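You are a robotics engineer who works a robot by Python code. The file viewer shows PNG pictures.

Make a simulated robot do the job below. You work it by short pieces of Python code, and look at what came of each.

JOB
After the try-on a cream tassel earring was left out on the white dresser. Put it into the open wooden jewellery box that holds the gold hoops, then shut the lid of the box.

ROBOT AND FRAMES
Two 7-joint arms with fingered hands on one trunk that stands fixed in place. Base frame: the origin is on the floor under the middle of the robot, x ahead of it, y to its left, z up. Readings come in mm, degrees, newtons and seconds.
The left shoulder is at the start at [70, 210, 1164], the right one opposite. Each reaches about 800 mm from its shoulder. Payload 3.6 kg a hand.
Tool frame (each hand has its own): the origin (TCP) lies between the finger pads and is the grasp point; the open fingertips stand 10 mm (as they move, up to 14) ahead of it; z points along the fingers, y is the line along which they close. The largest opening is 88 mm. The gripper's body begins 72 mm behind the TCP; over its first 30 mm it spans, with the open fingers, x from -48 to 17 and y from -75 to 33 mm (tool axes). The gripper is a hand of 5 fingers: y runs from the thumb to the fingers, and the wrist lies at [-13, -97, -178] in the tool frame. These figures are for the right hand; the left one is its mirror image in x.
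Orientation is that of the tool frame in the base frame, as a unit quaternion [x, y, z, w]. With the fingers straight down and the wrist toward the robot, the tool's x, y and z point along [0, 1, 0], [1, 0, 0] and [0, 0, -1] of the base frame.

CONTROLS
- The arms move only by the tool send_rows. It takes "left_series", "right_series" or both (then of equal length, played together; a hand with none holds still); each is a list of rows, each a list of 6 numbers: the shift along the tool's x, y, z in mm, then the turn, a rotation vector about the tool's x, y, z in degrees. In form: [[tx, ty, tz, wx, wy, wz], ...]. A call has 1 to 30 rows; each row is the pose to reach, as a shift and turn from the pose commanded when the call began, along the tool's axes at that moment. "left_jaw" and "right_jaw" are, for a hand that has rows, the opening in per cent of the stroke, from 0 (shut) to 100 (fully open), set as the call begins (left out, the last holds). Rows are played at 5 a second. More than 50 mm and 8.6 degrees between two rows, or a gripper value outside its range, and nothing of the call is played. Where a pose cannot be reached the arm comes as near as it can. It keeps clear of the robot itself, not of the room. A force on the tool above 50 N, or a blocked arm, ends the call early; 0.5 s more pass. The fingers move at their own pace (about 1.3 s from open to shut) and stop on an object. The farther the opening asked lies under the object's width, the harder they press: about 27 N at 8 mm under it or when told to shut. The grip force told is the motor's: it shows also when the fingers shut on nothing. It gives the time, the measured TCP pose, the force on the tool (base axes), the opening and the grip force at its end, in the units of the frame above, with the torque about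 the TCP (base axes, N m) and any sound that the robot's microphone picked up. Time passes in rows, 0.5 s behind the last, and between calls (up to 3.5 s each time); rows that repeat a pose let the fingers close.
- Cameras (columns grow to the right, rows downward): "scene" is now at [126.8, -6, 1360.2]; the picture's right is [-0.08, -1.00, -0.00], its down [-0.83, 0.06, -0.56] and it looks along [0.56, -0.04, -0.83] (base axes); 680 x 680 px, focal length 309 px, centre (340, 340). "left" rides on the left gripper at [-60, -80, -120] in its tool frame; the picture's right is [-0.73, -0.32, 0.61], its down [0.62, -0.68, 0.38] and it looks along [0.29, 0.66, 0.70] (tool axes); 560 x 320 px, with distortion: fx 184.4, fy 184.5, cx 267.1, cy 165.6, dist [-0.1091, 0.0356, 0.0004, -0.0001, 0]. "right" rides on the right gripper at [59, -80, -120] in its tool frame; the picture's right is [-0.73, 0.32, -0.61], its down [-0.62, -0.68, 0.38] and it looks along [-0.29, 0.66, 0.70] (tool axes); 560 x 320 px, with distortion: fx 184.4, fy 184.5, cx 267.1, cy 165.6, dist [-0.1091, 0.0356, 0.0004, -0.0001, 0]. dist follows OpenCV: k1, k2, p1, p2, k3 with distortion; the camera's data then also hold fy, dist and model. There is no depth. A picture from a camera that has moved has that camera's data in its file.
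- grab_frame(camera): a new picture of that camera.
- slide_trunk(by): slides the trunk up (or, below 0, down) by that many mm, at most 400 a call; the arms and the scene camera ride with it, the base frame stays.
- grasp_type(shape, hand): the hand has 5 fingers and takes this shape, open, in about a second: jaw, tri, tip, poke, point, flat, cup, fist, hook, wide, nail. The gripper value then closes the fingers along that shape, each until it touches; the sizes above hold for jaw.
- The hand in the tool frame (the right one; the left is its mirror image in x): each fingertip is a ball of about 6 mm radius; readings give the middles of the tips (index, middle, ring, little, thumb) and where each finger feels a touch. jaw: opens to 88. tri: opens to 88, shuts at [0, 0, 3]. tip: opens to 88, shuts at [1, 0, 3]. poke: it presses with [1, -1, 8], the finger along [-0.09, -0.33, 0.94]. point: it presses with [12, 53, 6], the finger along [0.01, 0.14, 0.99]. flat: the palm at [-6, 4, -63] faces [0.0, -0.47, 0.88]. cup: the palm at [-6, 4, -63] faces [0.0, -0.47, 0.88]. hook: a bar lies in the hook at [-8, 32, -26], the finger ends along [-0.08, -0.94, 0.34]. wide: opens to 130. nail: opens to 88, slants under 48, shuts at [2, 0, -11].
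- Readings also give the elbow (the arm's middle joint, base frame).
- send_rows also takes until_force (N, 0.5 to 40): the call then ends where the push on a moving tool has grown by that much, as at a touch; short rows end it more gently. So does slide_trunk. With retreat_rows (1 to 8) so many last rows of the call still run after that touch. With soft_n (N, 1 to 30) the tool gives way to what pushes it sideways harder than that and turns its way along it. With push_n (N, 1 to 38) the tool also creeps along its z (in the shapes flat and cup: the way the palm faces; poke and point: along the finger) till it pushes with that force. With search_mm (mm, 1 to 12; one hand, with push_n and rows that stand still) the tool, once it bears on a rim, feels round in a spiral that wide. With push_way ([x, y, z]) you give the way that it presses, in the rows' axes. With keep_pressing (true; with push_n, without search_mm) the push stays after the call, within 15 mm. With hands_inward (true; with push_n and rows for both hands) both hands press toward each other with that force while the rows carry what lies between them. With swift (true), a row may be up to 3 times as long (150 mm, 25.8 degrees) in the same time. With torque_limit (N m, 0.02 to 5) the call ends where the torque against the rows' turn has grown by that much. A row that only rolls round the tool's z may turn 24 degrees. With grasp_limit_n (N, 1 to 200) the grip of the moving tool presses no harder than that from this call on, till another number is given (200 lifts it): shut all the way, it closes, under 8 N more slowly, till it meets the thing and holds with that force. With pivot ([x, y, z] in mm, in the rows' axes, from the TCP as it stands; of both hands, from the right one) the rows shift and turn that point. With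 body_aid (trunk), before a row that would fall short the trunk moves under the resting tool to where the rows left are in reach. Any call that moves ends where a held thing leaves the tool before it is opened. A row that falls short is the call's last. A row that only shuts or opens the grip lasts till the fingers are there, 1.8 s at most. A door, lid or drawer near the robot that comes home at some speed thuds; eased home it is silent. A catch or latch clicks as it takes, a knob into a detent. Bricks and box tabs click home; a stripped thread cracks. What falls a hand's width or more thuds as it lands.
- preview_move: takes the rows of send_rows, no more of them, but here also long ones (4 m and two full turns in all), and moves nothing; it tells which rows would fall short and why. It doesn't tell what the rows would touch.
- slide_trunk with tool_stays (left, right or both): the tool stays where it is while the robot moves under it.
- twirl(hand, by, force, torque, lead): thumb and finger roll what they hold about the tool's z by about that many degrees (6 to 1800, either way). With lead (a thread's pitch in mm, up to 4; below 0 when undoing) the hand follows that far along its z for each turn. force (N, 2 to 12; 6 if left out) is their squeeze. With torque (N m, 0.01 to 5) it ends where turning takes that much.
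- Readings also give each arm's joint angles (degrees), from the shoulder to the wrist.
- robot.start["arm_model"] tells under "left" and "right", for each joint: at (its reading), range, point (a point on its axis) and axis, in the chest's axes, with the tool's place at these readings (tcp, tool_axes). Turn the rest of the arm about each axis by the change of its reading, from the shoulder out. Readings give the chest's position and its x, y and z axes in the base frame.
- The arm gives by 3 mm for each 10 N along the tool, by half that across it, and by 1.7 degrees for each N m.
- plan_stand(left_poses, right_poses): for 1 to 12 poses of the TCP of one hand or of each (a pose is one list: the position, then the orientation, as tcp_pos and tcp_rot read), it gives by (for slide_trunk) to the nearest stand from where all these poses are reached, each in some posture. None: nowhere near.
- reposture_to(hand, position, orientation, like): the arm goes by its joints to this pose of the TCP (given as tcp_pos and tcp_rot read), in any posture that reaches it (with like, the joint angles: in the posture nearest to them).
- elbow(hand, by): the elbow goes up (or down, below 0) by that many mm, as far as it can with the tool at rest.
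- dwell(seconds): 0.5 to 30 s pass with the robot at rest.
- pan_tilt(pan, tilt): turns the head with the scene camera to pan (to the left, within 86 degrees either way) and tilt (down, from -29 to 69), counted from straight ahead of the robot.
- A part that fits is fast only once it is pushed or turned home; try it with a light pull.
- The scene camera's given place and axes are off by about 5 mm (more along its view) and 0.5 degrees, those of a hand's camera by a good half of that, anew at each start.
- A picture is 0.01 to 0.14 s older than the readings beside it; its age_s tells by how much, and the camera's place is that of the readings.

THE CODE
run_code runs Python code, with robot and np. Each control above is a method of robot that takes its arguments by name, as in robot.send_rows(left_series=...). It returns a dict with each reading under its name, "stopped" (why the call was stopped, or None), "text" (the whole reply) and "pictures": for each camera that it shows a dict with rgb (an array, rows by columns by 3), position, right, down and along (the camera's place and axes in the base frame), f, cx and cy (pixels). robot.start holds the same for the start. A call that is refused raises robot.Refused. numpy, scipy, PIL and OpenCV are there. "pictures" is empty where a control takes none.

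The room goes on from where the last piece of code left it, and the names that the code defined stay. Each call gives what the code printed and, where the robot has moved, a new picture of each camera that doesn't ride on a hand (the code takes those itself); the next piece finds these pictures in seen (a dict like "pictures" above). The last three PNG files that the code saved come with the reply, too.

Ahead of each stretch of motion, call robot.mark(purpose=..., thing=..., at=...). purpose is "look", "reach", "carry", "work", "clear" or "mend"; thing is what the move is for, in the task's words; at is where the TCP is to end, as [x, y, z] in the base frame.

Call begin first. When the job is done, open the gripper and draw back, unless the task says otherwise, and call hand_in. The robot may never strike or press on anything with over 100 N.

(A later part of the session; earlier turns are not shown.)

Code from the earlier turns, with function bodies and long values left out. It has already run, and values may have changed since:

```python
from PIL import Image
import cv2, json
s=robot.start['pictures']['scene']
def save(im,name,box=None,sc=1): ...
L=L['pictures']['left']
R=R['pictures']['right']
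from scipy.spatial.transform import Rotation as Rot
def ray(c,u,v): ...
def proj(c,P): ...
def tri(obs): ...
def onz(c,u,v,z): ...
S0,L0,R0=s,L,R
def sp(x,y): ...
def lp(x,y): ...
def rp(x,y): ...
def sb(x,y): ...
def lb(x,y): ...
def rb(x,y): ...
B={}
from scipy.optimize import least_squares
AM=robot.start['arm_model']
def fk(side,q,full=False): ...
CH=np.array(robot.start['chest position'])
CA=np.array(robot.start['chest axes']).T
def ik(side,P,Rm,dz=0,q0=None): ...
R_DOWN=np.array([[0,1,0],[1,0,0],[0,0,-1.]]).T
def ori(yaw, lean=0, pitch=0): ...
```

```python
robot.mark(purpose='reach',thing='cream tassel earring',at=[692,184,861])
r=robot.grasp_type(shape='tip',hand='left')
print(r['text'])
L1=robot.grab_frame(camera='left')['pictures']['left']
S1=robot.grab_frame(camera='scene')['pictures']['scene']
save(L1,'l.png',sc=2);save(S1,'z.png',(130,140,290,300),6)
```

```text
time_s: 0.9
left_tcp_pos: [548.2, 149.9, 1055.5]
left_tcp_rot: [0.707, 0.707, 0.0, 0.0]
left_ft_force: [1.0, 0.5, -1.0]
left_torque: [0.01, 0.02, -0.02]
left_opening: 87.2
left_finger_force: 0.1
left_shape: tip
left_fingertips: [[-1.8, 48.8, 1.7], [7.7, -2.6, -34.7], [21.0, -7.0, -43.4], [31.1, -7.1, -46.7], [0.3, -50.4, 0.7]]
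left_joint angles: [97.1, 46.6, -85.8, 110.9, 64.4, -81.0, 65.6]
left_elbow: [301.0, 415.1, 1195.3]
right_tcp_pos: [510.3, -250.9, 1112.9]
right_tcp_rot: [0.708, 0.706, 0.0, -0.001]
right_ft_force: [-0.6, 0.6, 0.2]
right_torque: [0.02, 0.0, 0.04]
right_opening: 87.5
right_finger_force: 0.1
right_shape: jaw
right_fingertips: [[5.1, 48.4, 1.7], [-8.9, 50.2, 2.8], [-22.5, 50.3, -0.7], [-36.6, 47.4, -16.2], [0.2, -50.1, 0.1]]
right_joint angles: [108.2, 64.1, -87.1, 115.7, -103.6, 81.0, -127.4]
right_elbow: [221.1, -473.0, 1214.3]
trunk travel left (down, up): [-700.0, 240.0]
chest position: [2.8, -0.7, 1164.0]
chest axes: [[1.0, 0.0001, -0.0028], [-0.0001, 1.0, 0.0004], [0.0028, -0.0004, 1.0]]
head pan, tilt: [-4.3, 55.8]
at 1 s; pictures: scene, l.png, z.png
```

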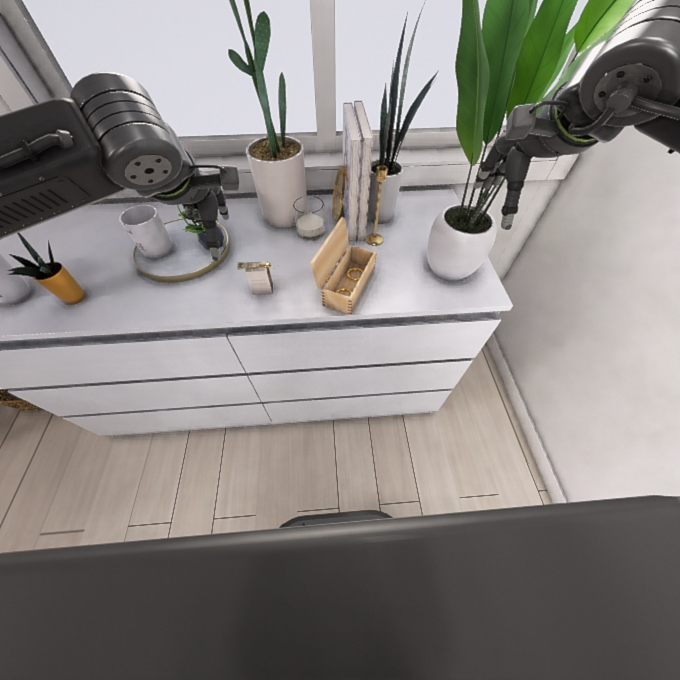

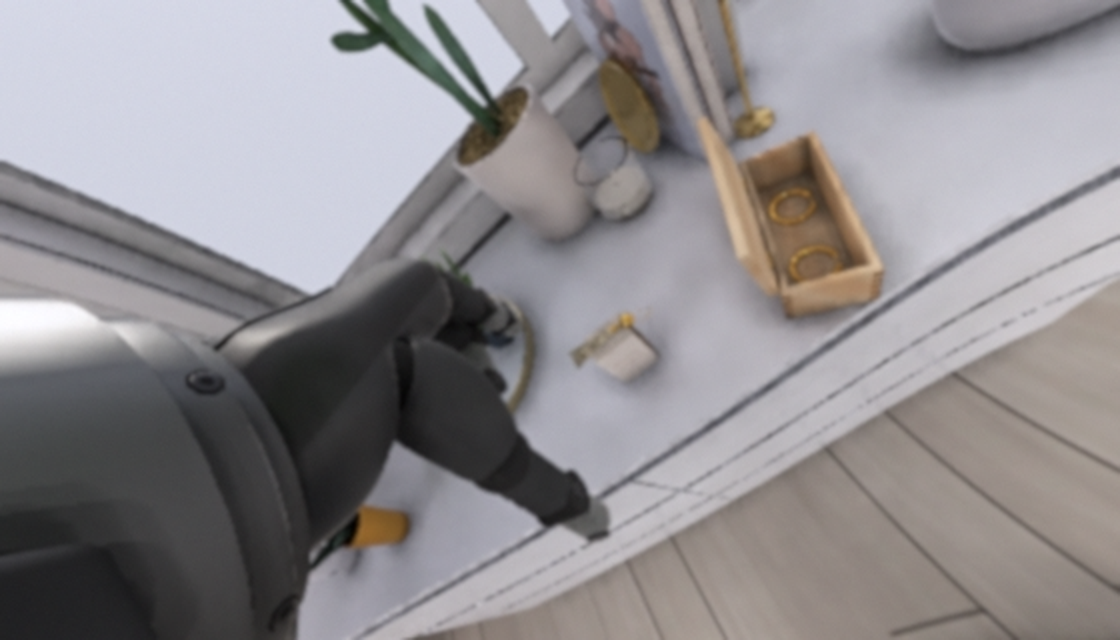

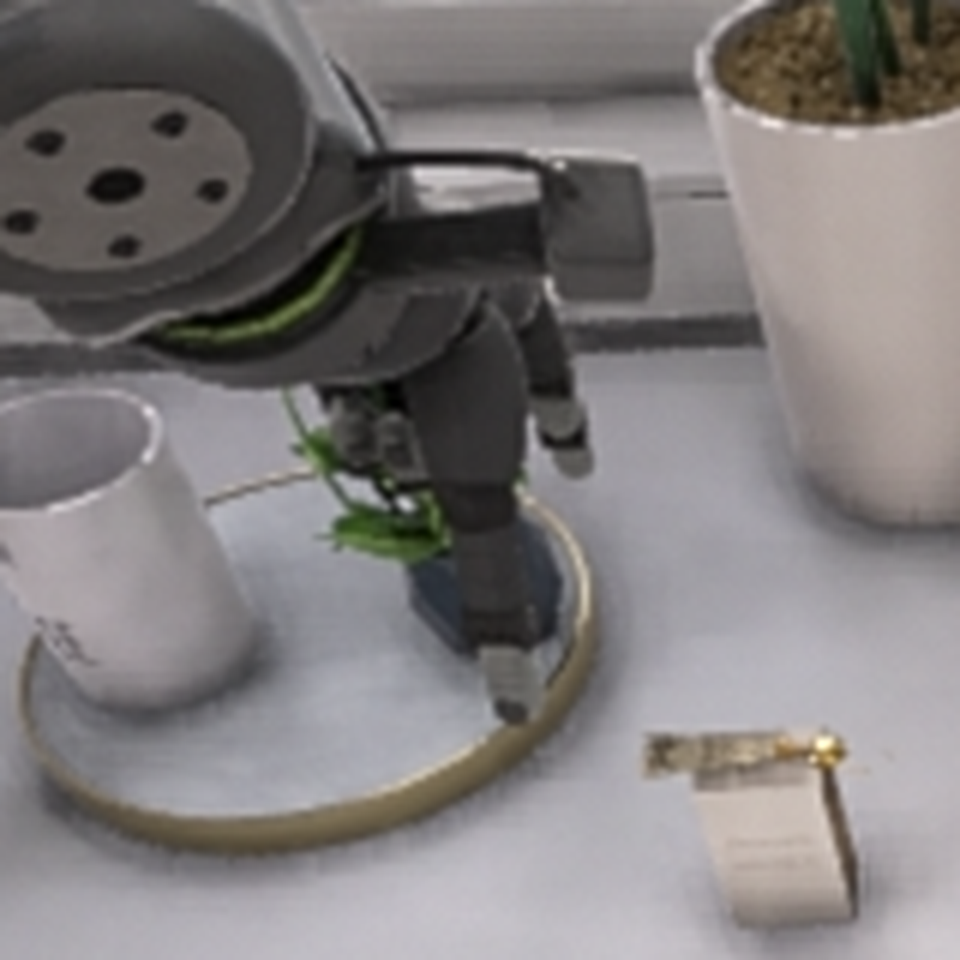

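```python
from scipy.spatial.transform import Slerp
from scipy.interpolate import PchipInterpolator, CubicSpline
CMD={}
def sync(r,side):
    CMD[side]=(np.array(r[side+'_tcp_pos'],float),Rot.from_quat(r[side+'_tcp_rot']).as_matrix())
sync(r,'left');sync(r,'right')
def torows(side,poses):
    P0,R0_=CMD[side]
    return [list(map(float,np.r_[R0_.T@(np.array(P)-P0),np.degrees(Rot.from_matrix(R0_.T@Rm).as_rotvec())])) for P,Rm in poses]
def path(side,wps,n,ease=True):
    P0,R0_=CMD[side]
    Ps=np.array([P0]+[w[0] for w in wps],float);Rs=[R0_]+[w[1] for w in wps]
    rv=np.array([Rot.from_matrix(R0_.T@x).as_rotvec() for x in Rs])
    d=np.r_[0,np.cumsum([max(np.linalg.norm(Ps[i+1]-Ps[i]),5*np.degrees(Rot.from_matrix(Rs[i].T@Rs[i+1]).magnitude()),1e-3) for i in range(len(wps))])];d/=d[-1]
    t=np.arange(1,n+1)/n
    if ease: t=0.35*t+0.65*(3*t**2-2*t**3)
    fp=PchipInterpolator(d,Ps);fr=PchipInterpolator(d,rv)
    return [(fp(x),R0_@Rot.from_rotvec(fr(x)).as_matrix()) for x in t]
def brief(r,side):
    print('t',r['time_s'],'stopped',r['stopped'])
    for k in ('tcp_pos','tcp_rot','ft_force','torque','opening','finger_force','fingertips','joint angles'): print(' ',k,r.get(side+'_'+k))
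    for k in r:
        if 'touch' in k or 'sound' in k or 'heard' in k: print(' ',k,r[k])
def go(side,poses,jaw=None,**kw):
    a={side+'_series':torows(side,poses)}
    if jaw is not None:a[side+'_jaw']=jaw
    r=robot.send_rows(**a,**kw)
    if r['stopped']: sync(r,side)
    else: CMD[side]=(np.array(poses[-1][0],float),poses[-1][1])
    brief(r,side);return r
def cam(n): return robot.grab_frame(camera=n)['pictures'][n]
RP=ori(0,35)
ps=path('left',[([692,203,900],RP)],10)
print(robot.preview_move(left_series=torows('left',ps))['text'])
ps2=ps+[([692,184,862],RP),([692,184,950],RP),([660,-62,950],ori(60,25)),([660,-62,812],ori(60,25))]
print(robot.preview_move(left_series=torows('left',ps2))['text'])
```

```text
every row is in reach
left fingertips at the last pose, as now bent (base frame): [[739.0, 203.0, 899.0], [688.0, 231.0, 924.0], [684.0, 246.0, 923.0], [683.0, 257.0, 921.0], [640.0, 204.0, 899.0]]
every row is in reach
left fingertips at the last pose, as now bent (base frame): [[684.0, -19.0, 810.0], [638.0, -52.0, 840.0], [623.0, -48.0, 842.0], [613.0, -42.0, 842.0], [634.0, -104.0, 811.0]]
at 1 s; pictures: scene
```

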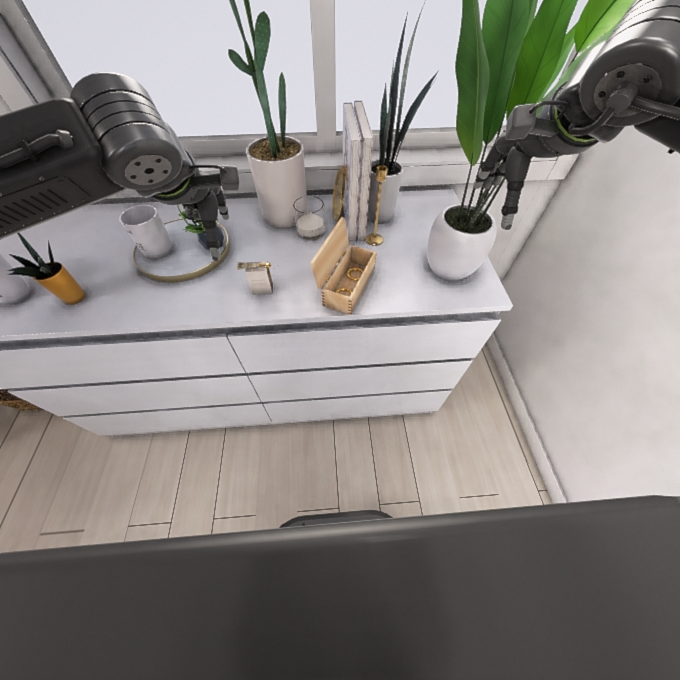

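```python
robot.mark(purpose='reach',thing='cream tassel earring',at=[692,203,900])
r=go('left',ps,jaw=36)
r2=r
L2=cam('left');S2=cam('scene');R2=cam('right')
save(L2,'l.png',(200,90,400,260),6);save(S2,'z.png',(190,190,310,310),8);save(R2,'r.png',(0,0,130,100),8)
print(proj(L2,[[693,123.7,856],[691.7,194,860.7]]))
```

```text
t 4.2 stopped None
  tcp_pos [692.6, 204.4, 898.2]
  tcp_rot [0.674, 0.674, -0.214, 0.213]
  ft_force [-0.1, -0.6, -0.7]
  torque [0.03, 0.01, -0.01]
  opening 32.2
  finger_force 0.1
  fingertips [[-0.1, 22.7, 2.2], [6.9, -2.9, -39.2], [21.1, -5.7, -46.5], [30.4, -7.4, -52.3], [0.6, -22.8, 1.9]]
  joint angles [69.4, 39.7, -75.3, 59.9, 98.8, -37.7, 18.5]
[[340.7 197.3]
 [282.1 218.5]]
at 4 s; pictures: scene, l.png, z.png, r.png
```

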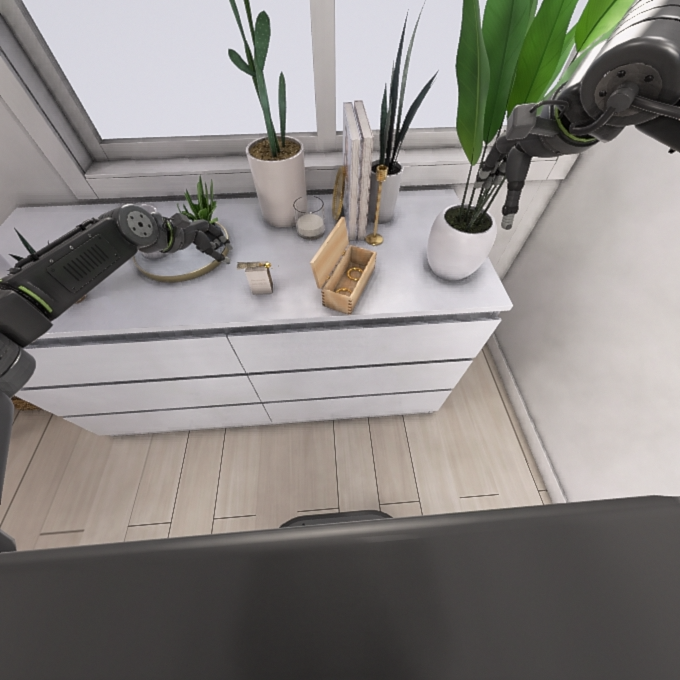

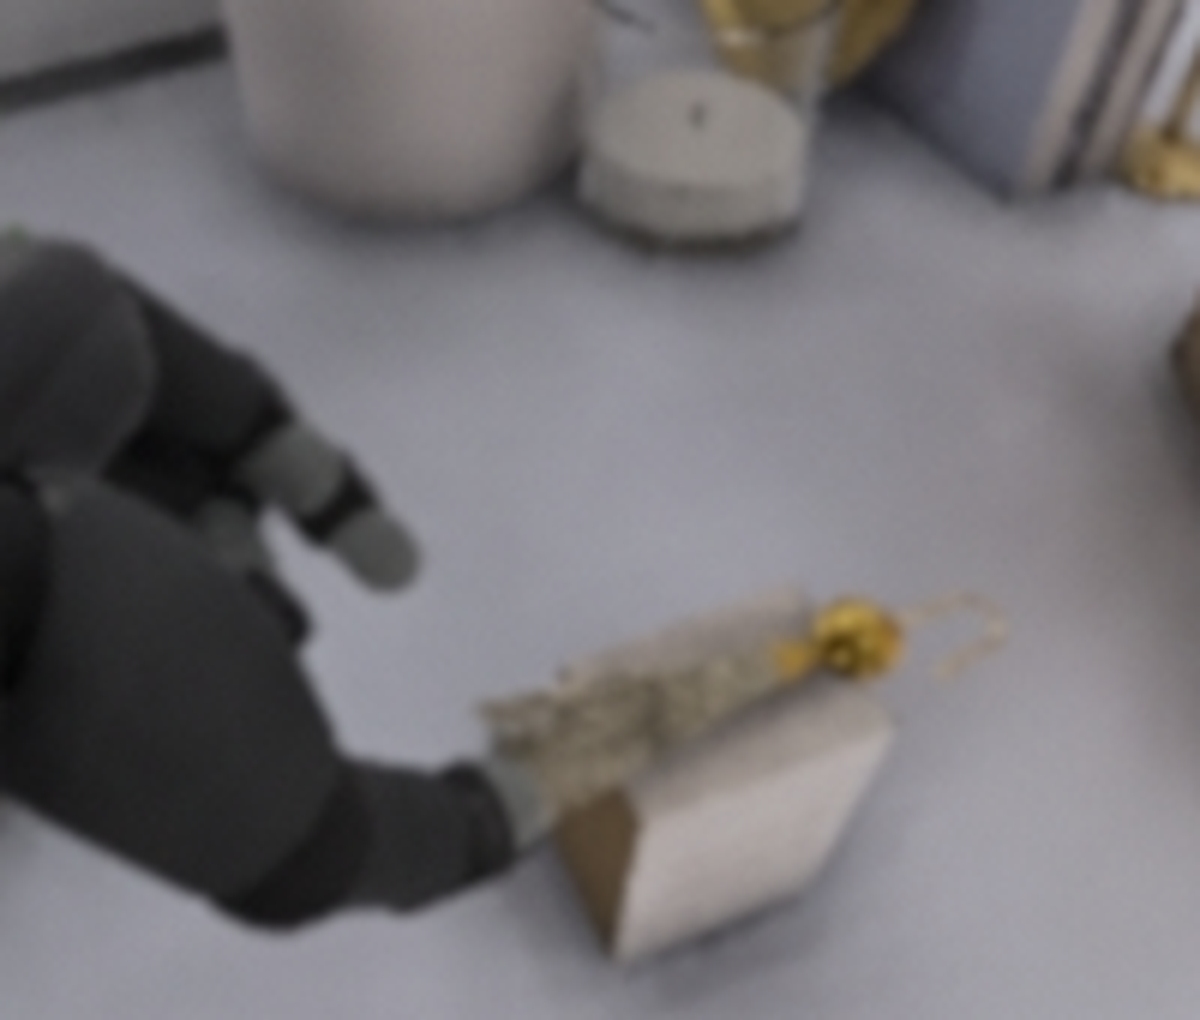

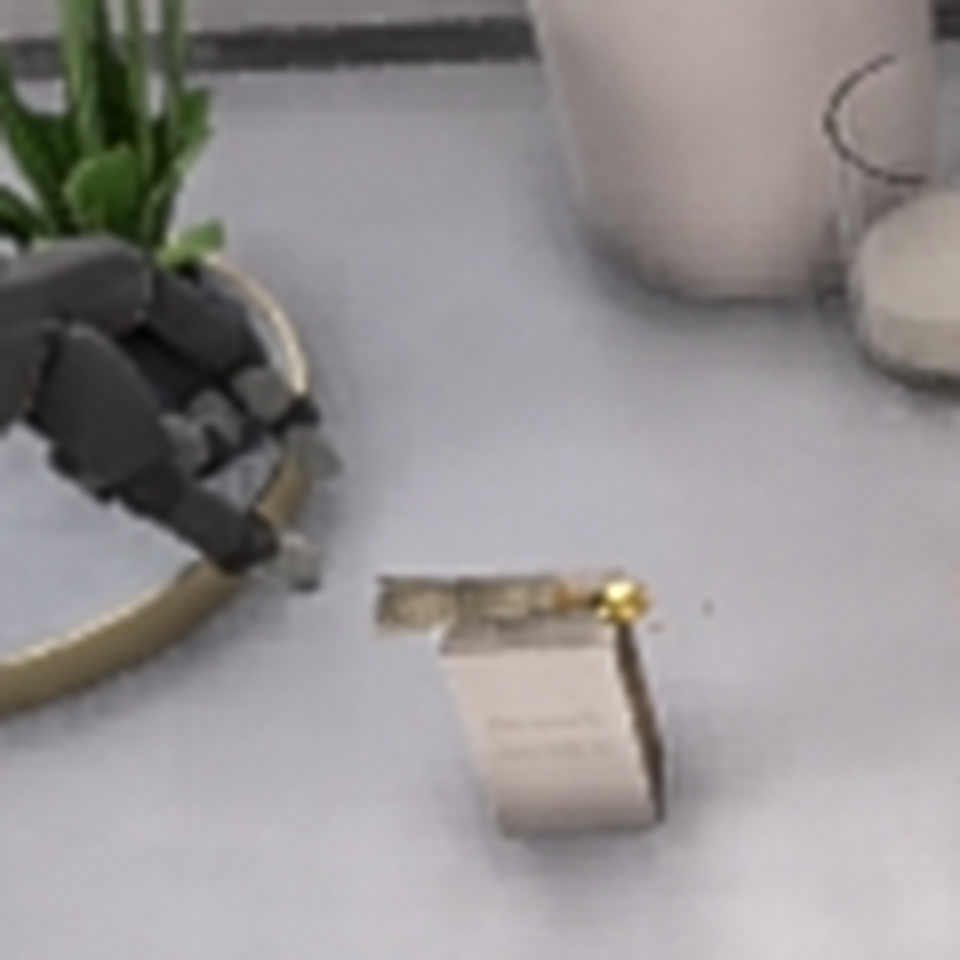

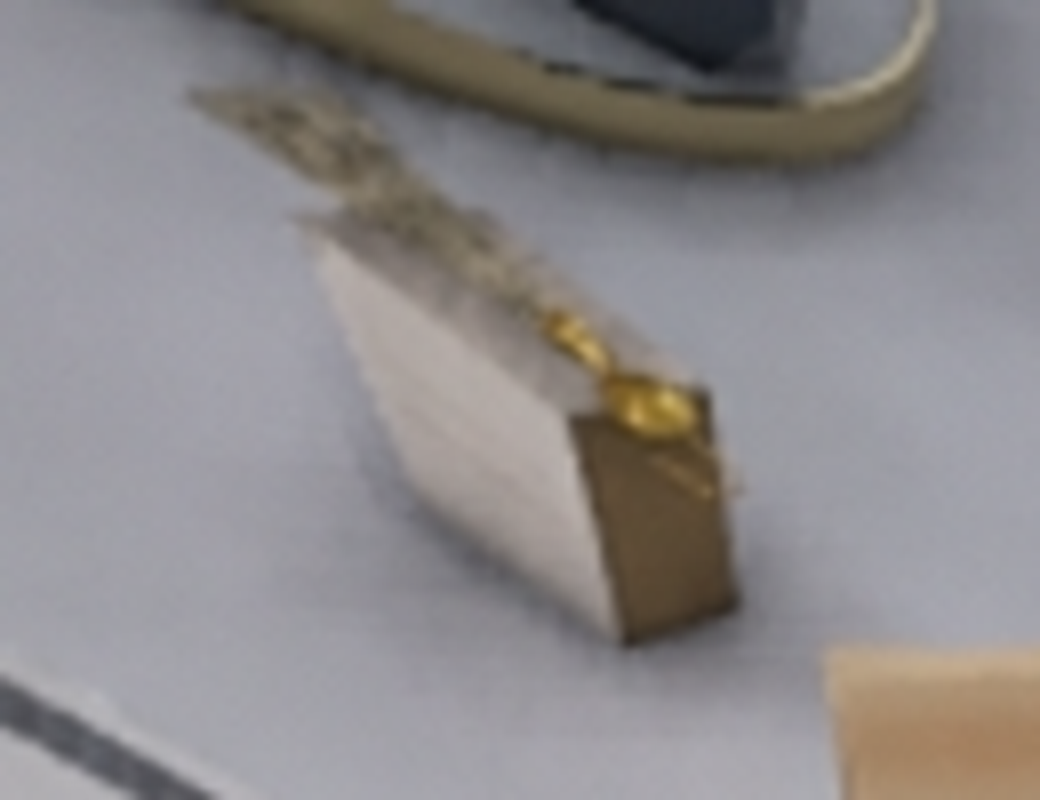

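```python
def avg(n,k=8):
    cs=[cam(n) for _ in range(k)];c=dict(cs[0]);c['rgb']=np.mean([x['rgb'].astype(float) for x in cs],0);return c
def show(c,name,box,sc,pts=None,gain=1.0,sharp=0):
    a=c['rgb'].astype(np.float32)
    if sharp: a=a+sharp*(a-cv2.GaussianBlur(a,(0,0),1.3))
    a=np.clip(a*gain,0,255).astype(np.uint8)
    I=np.array(Image.fromarray(a).crop(box).resize((int((box[2]-box[0])*sc),int((box[3]-box[1])*sc)),Image.BICUBIC))
    if pts is not None:
        for u,v in pts: cv2.drawMarker(I,(int((u-box[0])*sc),int((v-box[1])*sc)),(255,0,0),cv2.MARKER_CROSS,10,1)
    Image.fromarray(I).save(name)
def tips(r,side):
    return np.array(r[side+'_tcp_pos'])+np.array(r[side+'_fingertips'])@Rot.from_quat(r[side+'_tcp_rot']).as_matrix().T
L2=avg('left');S2=avg('scene');R2=avg('right')
T2=tips(r2,'left');print(T2)
show(L2,'l.png',(240,155,380,260),9,proj(L2,T2[[0,4]]),1.4,1.2)
show(S2,'z.png',(205,230,285,300),14,proj(S2,T2[[0,4]]),1.15,0.4)
show(L2,'r.png',(280,20,560,260),4,None,1.3,1.0)
```

```text
[[715.3 203.  896.4]
 [689.7 232.6 926.3]
 [687.  248.4 924.1]
 [685.3 259.4 923.5]
 [669.8 203.8 896.3]]
at 4 s; pictures: l.png, z.png, r.png
```

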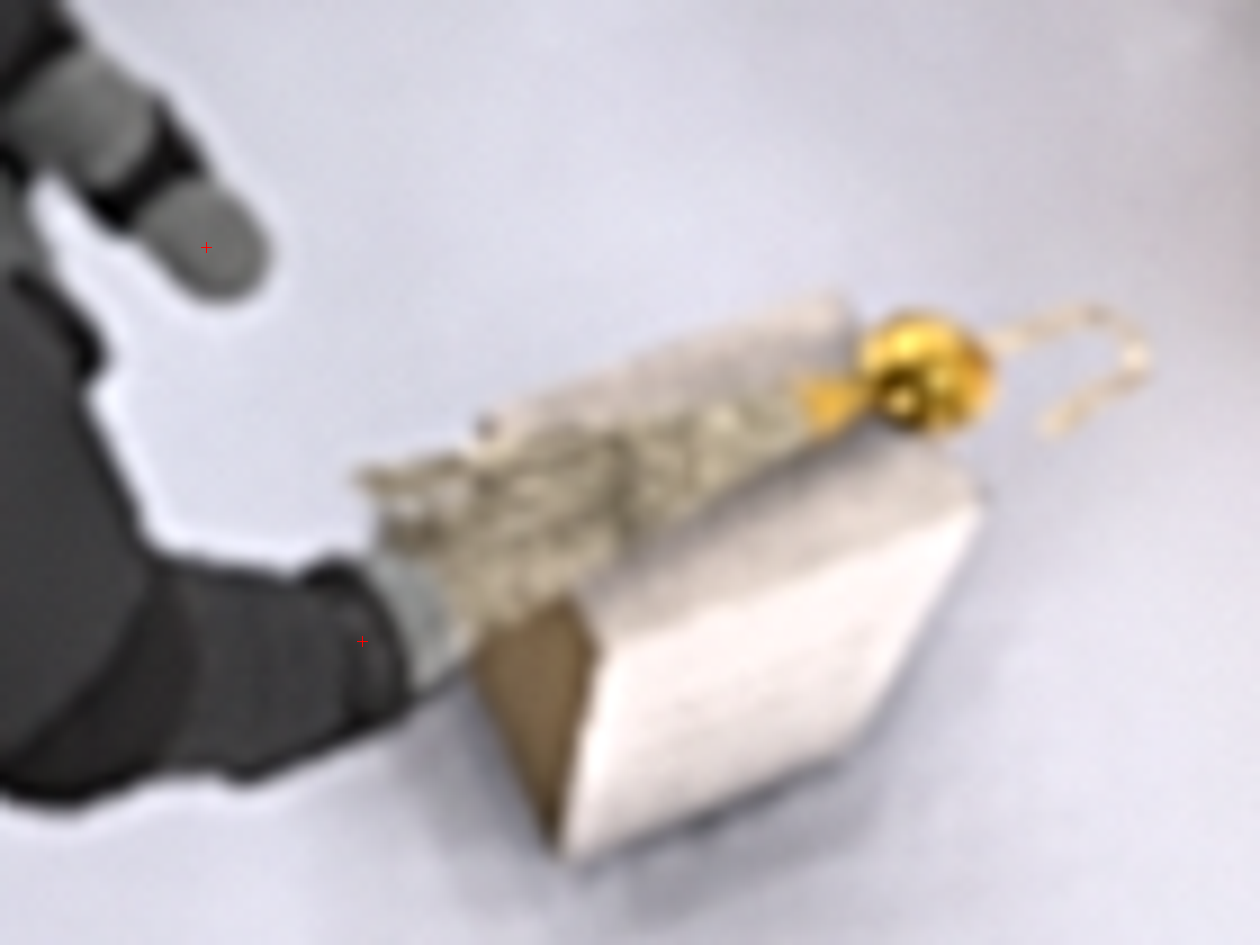

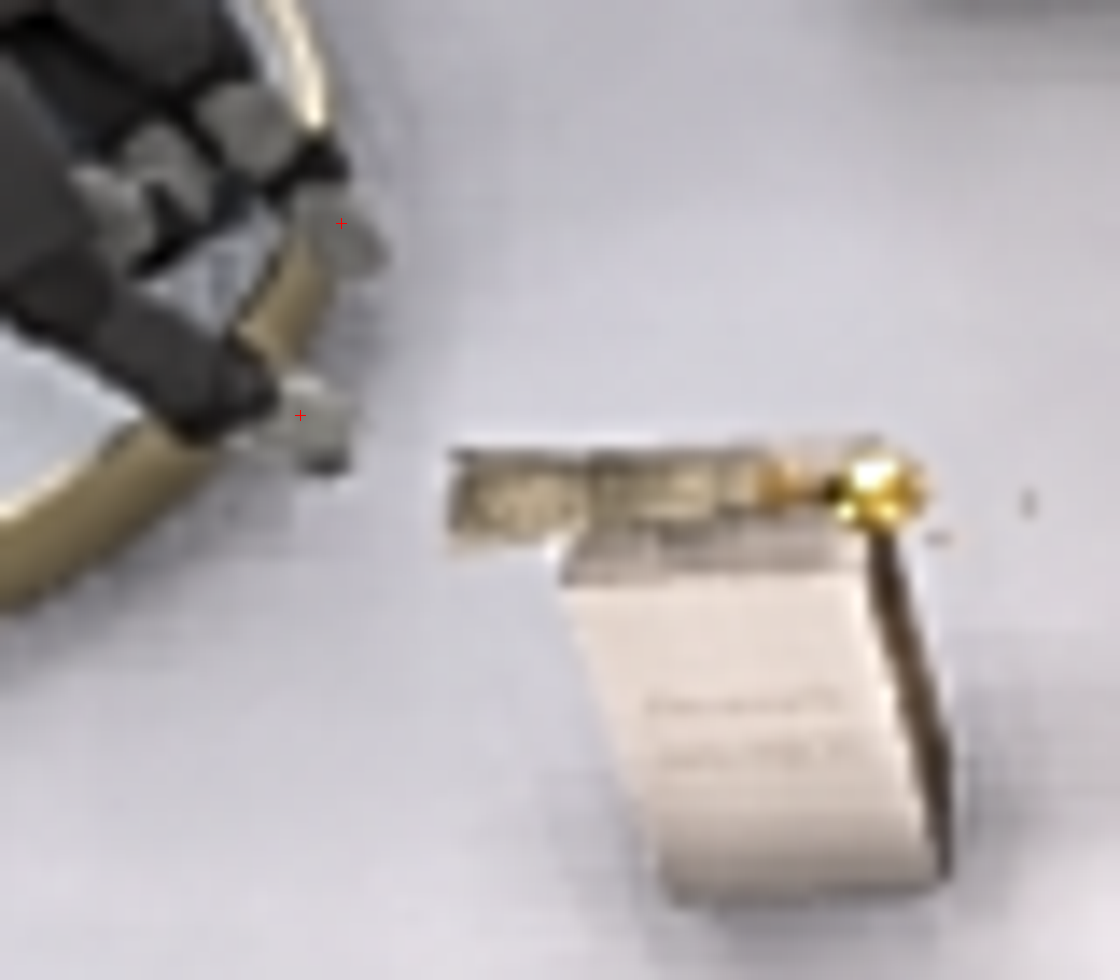

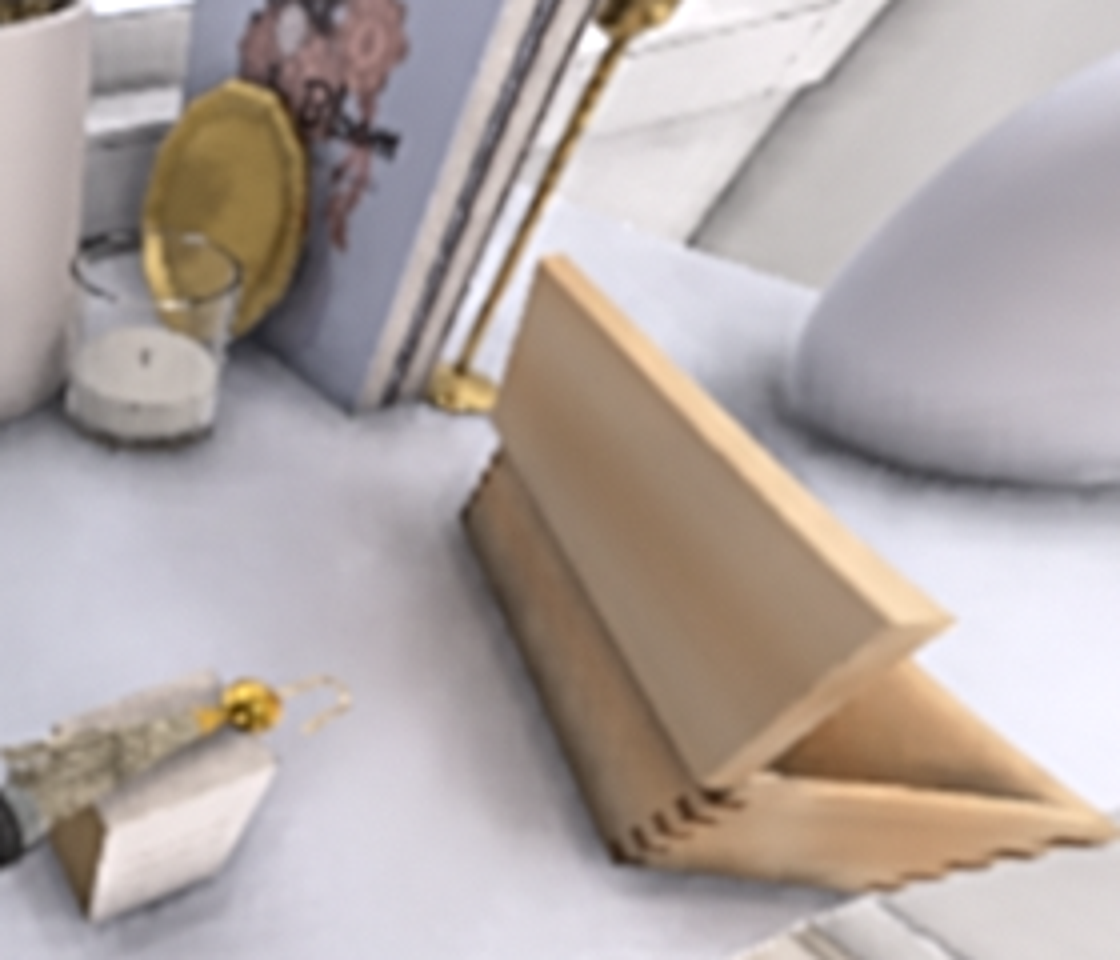

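```python
def adj(c,p):
    M=np.array([c['right'],c['down'],c['along']],float).T
    U,_,Vt=np.linalg.svd(M);M=U@Vt
    M2=M@Rot.from_rotvec(np.radians(p[3:6])).as_matrix()
    d=dict(c);d['position']=np.array(c['position'])+M@p[:3];d['right'],d['down'],d['along']=M2.T;return d
OBS=[] # (camname,cam,u,v,key,sigma)
def add(n,c,x0,y0,sc,d,sig=0.6):
    for k,v in d.items(): OBS.append((n,c,x0+v[0]/sc,y0+v[1]/sc,k,v[2] if len(v)>2 else sig))
add('L',L2,240,155,9,dict(i2=(218,252),t2=(390,628,1.5),bead=(928,372,.4),cap=(830,403,1),kFR=(982,503),kFL=(610,650),kBL=(485,428,1),kBR=(840,295,1),kfl=(565,862),kfr=(848,755,1)))
add('S',S2,205,230,14,dict(i2=(348,242),t2=(308,425),bead=(878,492,.3),cap=(782,487),end=(452,500),kFL=(562,585),kFR=(862,570),kBR=(880,438),kfl=(672,905),kfr=(945,880)),.45)
add('R',R2,0,0,8,dict(bead=(655,408,.4),cap=(568,335,1),kFL=(298,218,1),kFR=(572,418),kBR=(708,390),kfr=(625,645),kbr=(738,605),end=(255,97,1.5)))
add('L',L0,272,140,12,dict(bead=(497,238,.4),cap=(412,295,1),end=(185,478),kFR=(520,325,1),kFL=(305,490,1),kfr=(690,470,1),kfl=(490,612,1)))
add('L',L2,280,20,4,dict(lNo=(897,628),lNi=(955,620,1),lFo=(541,262),lFi=(562,255),lHo=(705,788,1),bnl=(620,862,1),bfl=(463,518,1)),.7)
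add('S',S0,300,205,9,dict(bNR=(452,840),bNL=(195,762),bFR=(685,428),bFL=(445,370,1),bnr=(450,985),bnl=(207,905),lNo=(92,520),lNi=(115,530,1),lFo=(378,105),lFi=(398,115,1),hoopF=(497,620,.4)))
add('L',L0,335,45,8,dict(bNR=(855,718),bNL=(448,815,1),bFR=(572,165),bnr=(840,835,1),bnl=(472,912,1),lNo=(272,678,1),lNi=(315,660,1),hoopF=(490,467,.4)),.7)
add('R',R0,90,65,9,dict(bNR=(308,755),bNL=(175,470),bFR=(985,580),bFL=(875,390),bnr=(315,850),lNo=(118,147,1),lFo=(933,132,1),hoopF=(732,597,1)),.7)
KNOWN=dict(i2=T2[0],t2=T2[4])
names=['z0','kx','ky','kyaw','kw','kd','kh','bx','by','byaw','bl','bw','bh','lang','lw','lt','hv','hz']
x0=np.r_[np.zeros(18),[779,689,152,0,50,25,75,685,-72,-27.3,175,73,55,100,73,8,1,0],[693,124,856],[692,140,859],[692,194,860],[720,-90,787]]
def model(x):
    g=dict(zip(names,x[18:36]));M=dict(KNOWN);z0=g['z0']
    a=np.radians(g['kyaw']);ex=np.array([np.cos(a),np.sin(a),0]);ey=np.array([-np.sin(a),np.cos(a),0]);ez=np.array([0,0,1.])
    c=np.array([g['kx'],g['ky'],z0])
    for n1,s1 in (('F',-1),('B',1)):
        for n2,s2 in (('L',1),('R',-1)):
            p=c+s1*ex*g['kd']/2+s2*ey*g['kw']/2;M['k'+n1+n2]=p+ez*g['kh'];M[('k'+n1+n2).lower()]=p
    a=np.radians(g['byaw']);u=np.array([np.cos(a),np.sin(a),0]);v=np.array([-np.sin(a),np.cos(a),0]);c=np.array([g['bx'],g['by'],z0])
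    t=np.radians(g['lang']);e=-v*np.cos(t)+ez*np.sin(t);nn=v*np.sin(t)+ez*np.cos(t)
    for n1,s1 in (('N',-1),('F',1)):
        for n2,s2 in (('L',1),('R',-1)):
            p=c+s1*u*g['bl']/2+s2*v*g['bw']/2;M['b'+n1+n2]=p+ez*g['bh'];M[('b'+n1+n2).lower()]=p
        h=c+s1*u*g['bl']/2+v*(g['bw']/2+g['hv'])+ez*(g['bh']+g['hz'])
        M['l'+n1+'i']=h+e*g['lw'];M['l'+n1+'o']=h+e*g['lw']+nn*g['lt']
        if n1=='N':M['lHo']=h+nn*g['lt']
    for i,k in enumerate(['bead','cap','end','hoopF']):M[k]=x[36+3*i:39+3*i]
    return g,M
OFF=dict(S=0,L=6,R=12)
def res(x):
    g,M=model(x);o=[]
    for n,c,u,v,k,sg in OBS:
        o+=list((proj(adj(c,x[OFF[n]:OFF[n]+6]),M[k])[0]-[u,v])/sg)
    o+=list(x[:6]/[4,4,6,.5,.5,.5])+list(x[6:12]/[2.5,2.5,3,.35,.35,.35])+list(x[12:18]/[2.5,2.5,3,.35,.35,.35])
    o+=[(g['lw']-g['bw'])/1,(g['hv']-2)/3,g['hz']/3]
    return np.array(o)
sol=least_squares(res,x0,loss='soft_l1');X=sol.x;G,M=model(X)
print(np.round(X[:18].reshape(3,6),2).tolist());print({k:round(v,1) for k,v in G.items()})
sd=np.sqrt(np.diag(np.linalg.inv(sol.jac.T@sol.jac)));print('sd',sd[18:])
for k in ['bead','cap','end','kFL','kBL','kFR','kBR','hoopF','lNo','lNi','lFo']:print(k,M[k])
rr=res(X);print('rms',np.sqrt(np.mean(rr**2)));print([(o[0],o[4],np.round(rr[2*i:2*i+2],1).tolist()) for i,o in enumerate(OBS) if np.abs(rr[2*i:2*i+2]).max()>1.6])
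def C(n,c):return adj(c,X[OFF[n]:OFF[n]+6])
ax=np.array([M['bead']+(M['end']-M['bead'])*t for t in np.linspace(0,1,8)]);print(ax)
pp=np.r_[ax,[M[k] for k in M if k[0]=='k'],T2[[0,4]]]
show(L2,'l.png',(240,155,380,260),9,proj(C('L',L2),pp),1.4,1.2)
show(S2,'z.png',(205,230,285,300),14,proj(C('S',S2),pp),1.15,0.4)
show(R2,'r.png',(10,0,110,90),11,proj(C('R',R2),pp),1.3,.5)
```

```text
[[-0.22, 1.31, -1.54, 0.23, -0.08, 0.2], [-2.42, -0.87, -1.39, -0.21, 0.57, 0.16], [-1.09, -1.65, -0.01, -0.07, -0.0, 0.13]]
{'z0': np.float64(783.5), 'kx': np.float64(689.9), 'ky': np.float64(150.0), 'kyaw': np.float64(-0.3), 'kw': np.float64(48.6), 'kd': np.float64(31.8), 'kh': np.float64(74.5), 'bx': np.float64(681.4), 'by': np.float64(-72.1), 'byaw': np.float64(-27.6), 'bl': np.float64(172.3), 'bw': np.float64(72.4), 'bh': np.float64(54.2), 'lang': np.float64(100.7), 'lw': np.float64(72.9), 'lt': np.float64(7.3), 'hv': np.float64(2.7), 'hz': np.float64(3.5)}
sd [1.5 1.1 0.7 0.7 0.6 0.8 1.  1.4 1.2 0.3 1.2 0.8 1.4 0.8 1.3 0.5 1.4 1.6
 1.1 0.8 1.3 1.4 0.9 1.7 2.2 1.5 2.4 2.7 1.6 3.2]
bead [690.6 122.8 859.9]
cap [688.9 138.6 864.3]
end [688.4 191.9 865.3]
kFL [674.2 174.4 858. ]
kBL [705.9 174.2 858. ]
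kFR [673.9 125.7 858. ]
kBR [705.7 125.6 858. ]
hoopF [714.8 -89.4 793.2]
lNo [632.6  20.6 911.4]
lNi [629.2  14.3 912.8]
lFo [785.3 -59.1 911.4]
rms 0.6465885254827624
[('L', 'kfr', [0.3, -1.8]), ('S', 'kfl', [-0.3, -1.8]), ('S', 'bNR', [1.1, 1.7]), ('S', 'lFo', [-0.7, 1.6]), ('L', 'bnr', [-1.6, -0.1]), ('R', 'bFR', [0.5, 1.8]), ('R', 'bnr', [-2.2, -0.0])]
[[690.6 122.8 859.9]
 [690.3 132.7 860.6]
 [690.  142.5 861.4]
 [689.7 152.4 862.2]
 [689.4 162.3 863. ]
 [689.1 172.1 863.7]
 [688.7 182.  864.5]
 [688.4 191.9 865.3]]
at 4 s; pictures: l.png, z.png, r.png
```

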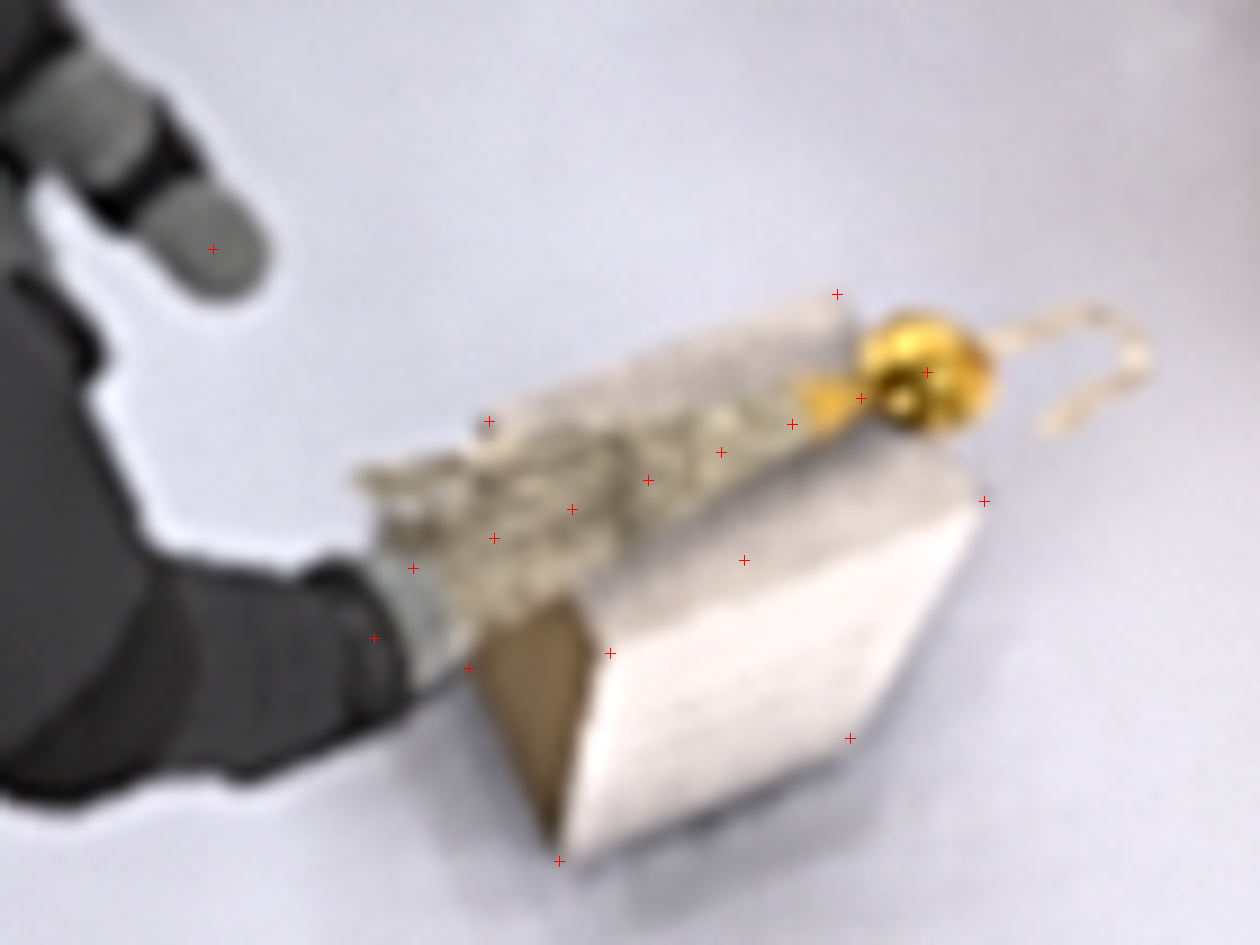

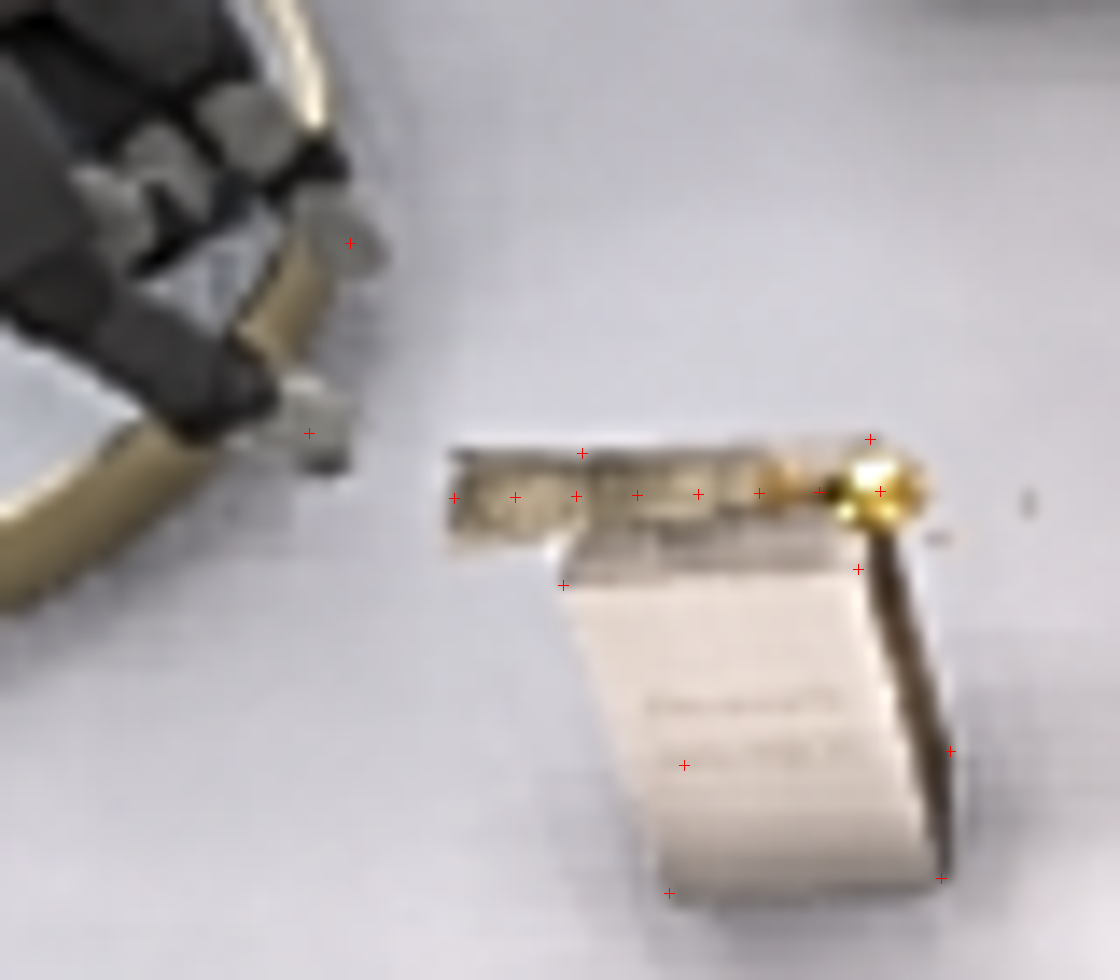

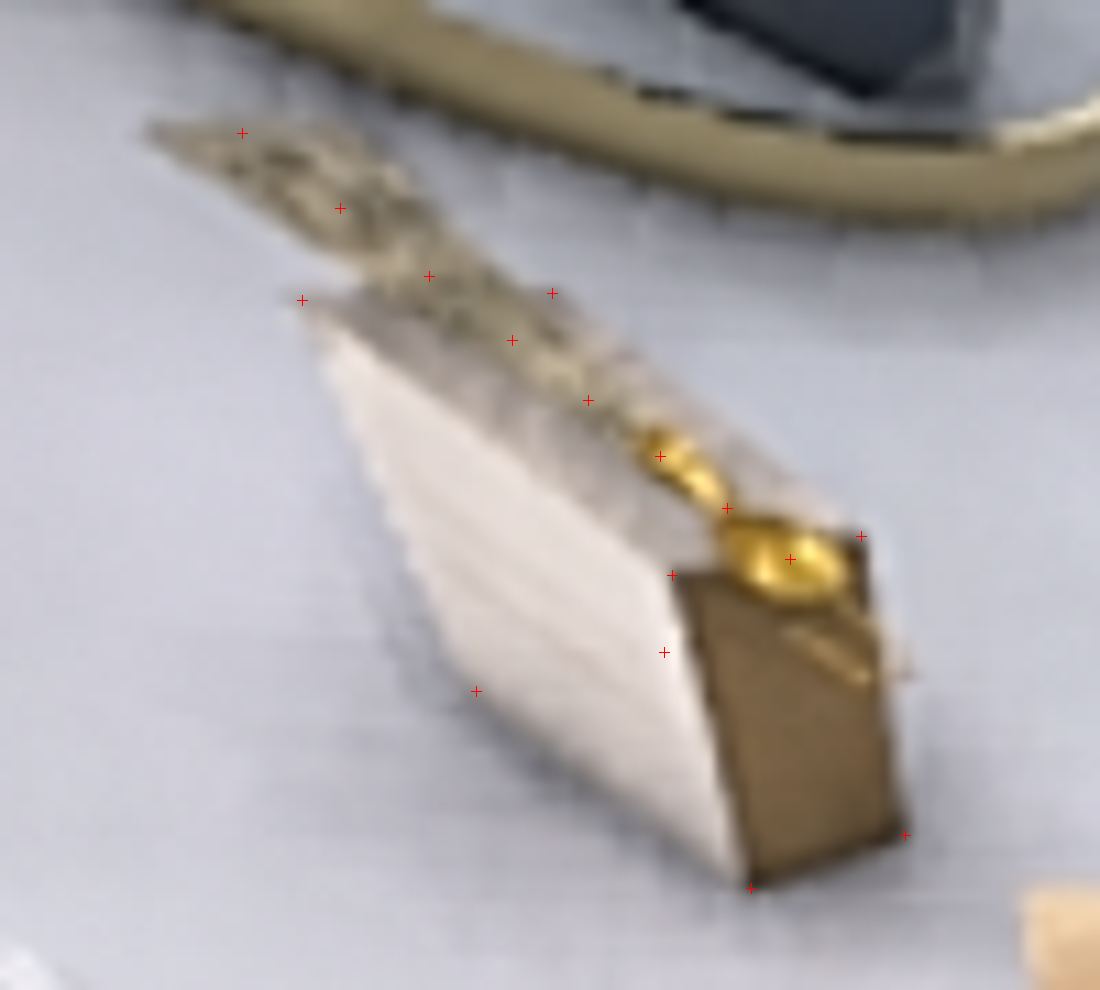

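```python
cS,cL,cR,cL0=C('S',S2),C('L',L2),C('R',R2),C('L',L0)
far=tri([(cS,205+452/14,230+454/14),(cL,240+355/9,155+478/9),(cR,10+342/11,128/11),(cL0,272+160/12,140+435/12)])
near=tri([(cS,205+452/14,230+547/14),(cR,10+146/11,130/11),(cL0,272+210/12,140+522/12)])
print(far,near)
for z in (860,862,864,866):
    print(z,'L far edge',onz(cL,240+355/9,155+478/9,z),onz(cL,240+560/9,155+432/9,z),'L near edge',onz(cL,240+490/9,155+622/9,z),onz(cL,240+600/9,155+570/9,z),'S',onz(cS,205+452/14,230+454/14,z),onz(cS,205+452/14,230+547/14,z),'R',onz(cR,10+342/11,128/11,z),onz(cR,10+146/11,130/11,z))
print('hook',onz(cL,240+1145/9,155+350/9,859),onz(cS,205+1030/14,230+502/14,859))
```

```text
(array([701.2, 193.2, 864.4]), [[0.3, -0.2], [0.4, 0.3], [0.4, 0.8], [-0.7, 0.2]]) (array([678.2, 191.3, 864.9]), [[-0.0, -0.3], [0.4, 0.4], [0.0, 0.3]])
860 L far edge [704.  192.6 860. ] [700.4 167.7 860. ] L near edge [681.7 185.5 860. ] [682.7 171.5 860. ] S [705.4 195.5 860. ] [682.6 193.  860. ] R [705.2 199.1 860. ] [681.7 197.  860. ]
862 L far edge [702.9 193.  862. ] [699.4 168.4 862. ] L near edge [680.9 186.  862. ] [681.9 172.1 862. ] S [703.1 194.7 862. ] [680.4 192.3 862. ] R [703.8 197.  862. ] [680.4 195.  862. ]
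864 L far edge [701.9 193.4 864. ] [698.4 169.  864. ] L near edge [680.1 186.5 864. ] [681.1 172.8 864. ] S [700.8 193.9 864. ] [678.2 191.5 864. ] R [702.3 194.9 864. ] [679.  192.9 864. ]
866 L far edge [700.9 193.8 866. ] [697.4 169.7 866. ] L near edge [679.4 186.9 866. ] [680.3 173.4 866. ] S [698.5 193.1 866. ] [675.9 190.7 866. ] R [700.8 192.8 866. ] [677.7 190.8 866. ]
hook [683.   95.6 859. ] [686.9  97.8 859. ]
at 4 s; pictures: none, as the robot has not moved
```

```python
sync(r2,'left')
robot.mark(purpose='reach',thing='cream tassel earring',at=[690,184,865])
ps=path('left',[([689.9,192,880],RP),([689.8,184.2,865.4],RP)],7)
r3=r=go('left',ps)
L3=avg('left',5);S3=avg('scene',5);R3=avg('right',5)
T3=tips(r3,'left');print(T3)
show(L3,'l.png',(230,130,390,260),8,proj(C('L',L3),np.r_[T3[[0,4]],ax]),1.4,1.2)
show(S3,'z.png',(205,230,285,300),14,proj(C('S',S3),T3[[0,4]]),1.15,0.4)
show(R3,'r.png',(0,0,110,90),10,proj(C('R',R3),T3[[0,4]]),1.3,.5)
```

```text
t 5.9 stopped None
  tcp_pos [688.8, 185.8, 868.2]
  tcp_rot [0.675, 0.673, -0.214, 0.213]
  ft_force [-0.3, 0.2, -1.3]
  torque [-0.03, 0.02, -0.02]
  opening 32.2
  finger_force 0.2
  fingertips [[-0.1, 22.7, 2.2], [6.9, -2.9, -39.2], [21.1, -5.7, -46.5], [30.4, -7.4, -52.3], [0.6, -22.8, 1.9]]
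  joint angles [66.4, 37.2, -75.8, 59.2, 96.8, -34.2, 19.4]
[[711.5 184.4 866.4]
 [686.  214.  896.3]
 [683.3 229.8 894.1]
 [681.6 240.8 893.5]
 [666.  185.3 866.3]]
at 6 s; pictures: scene, l.png, z.png, r.png
```

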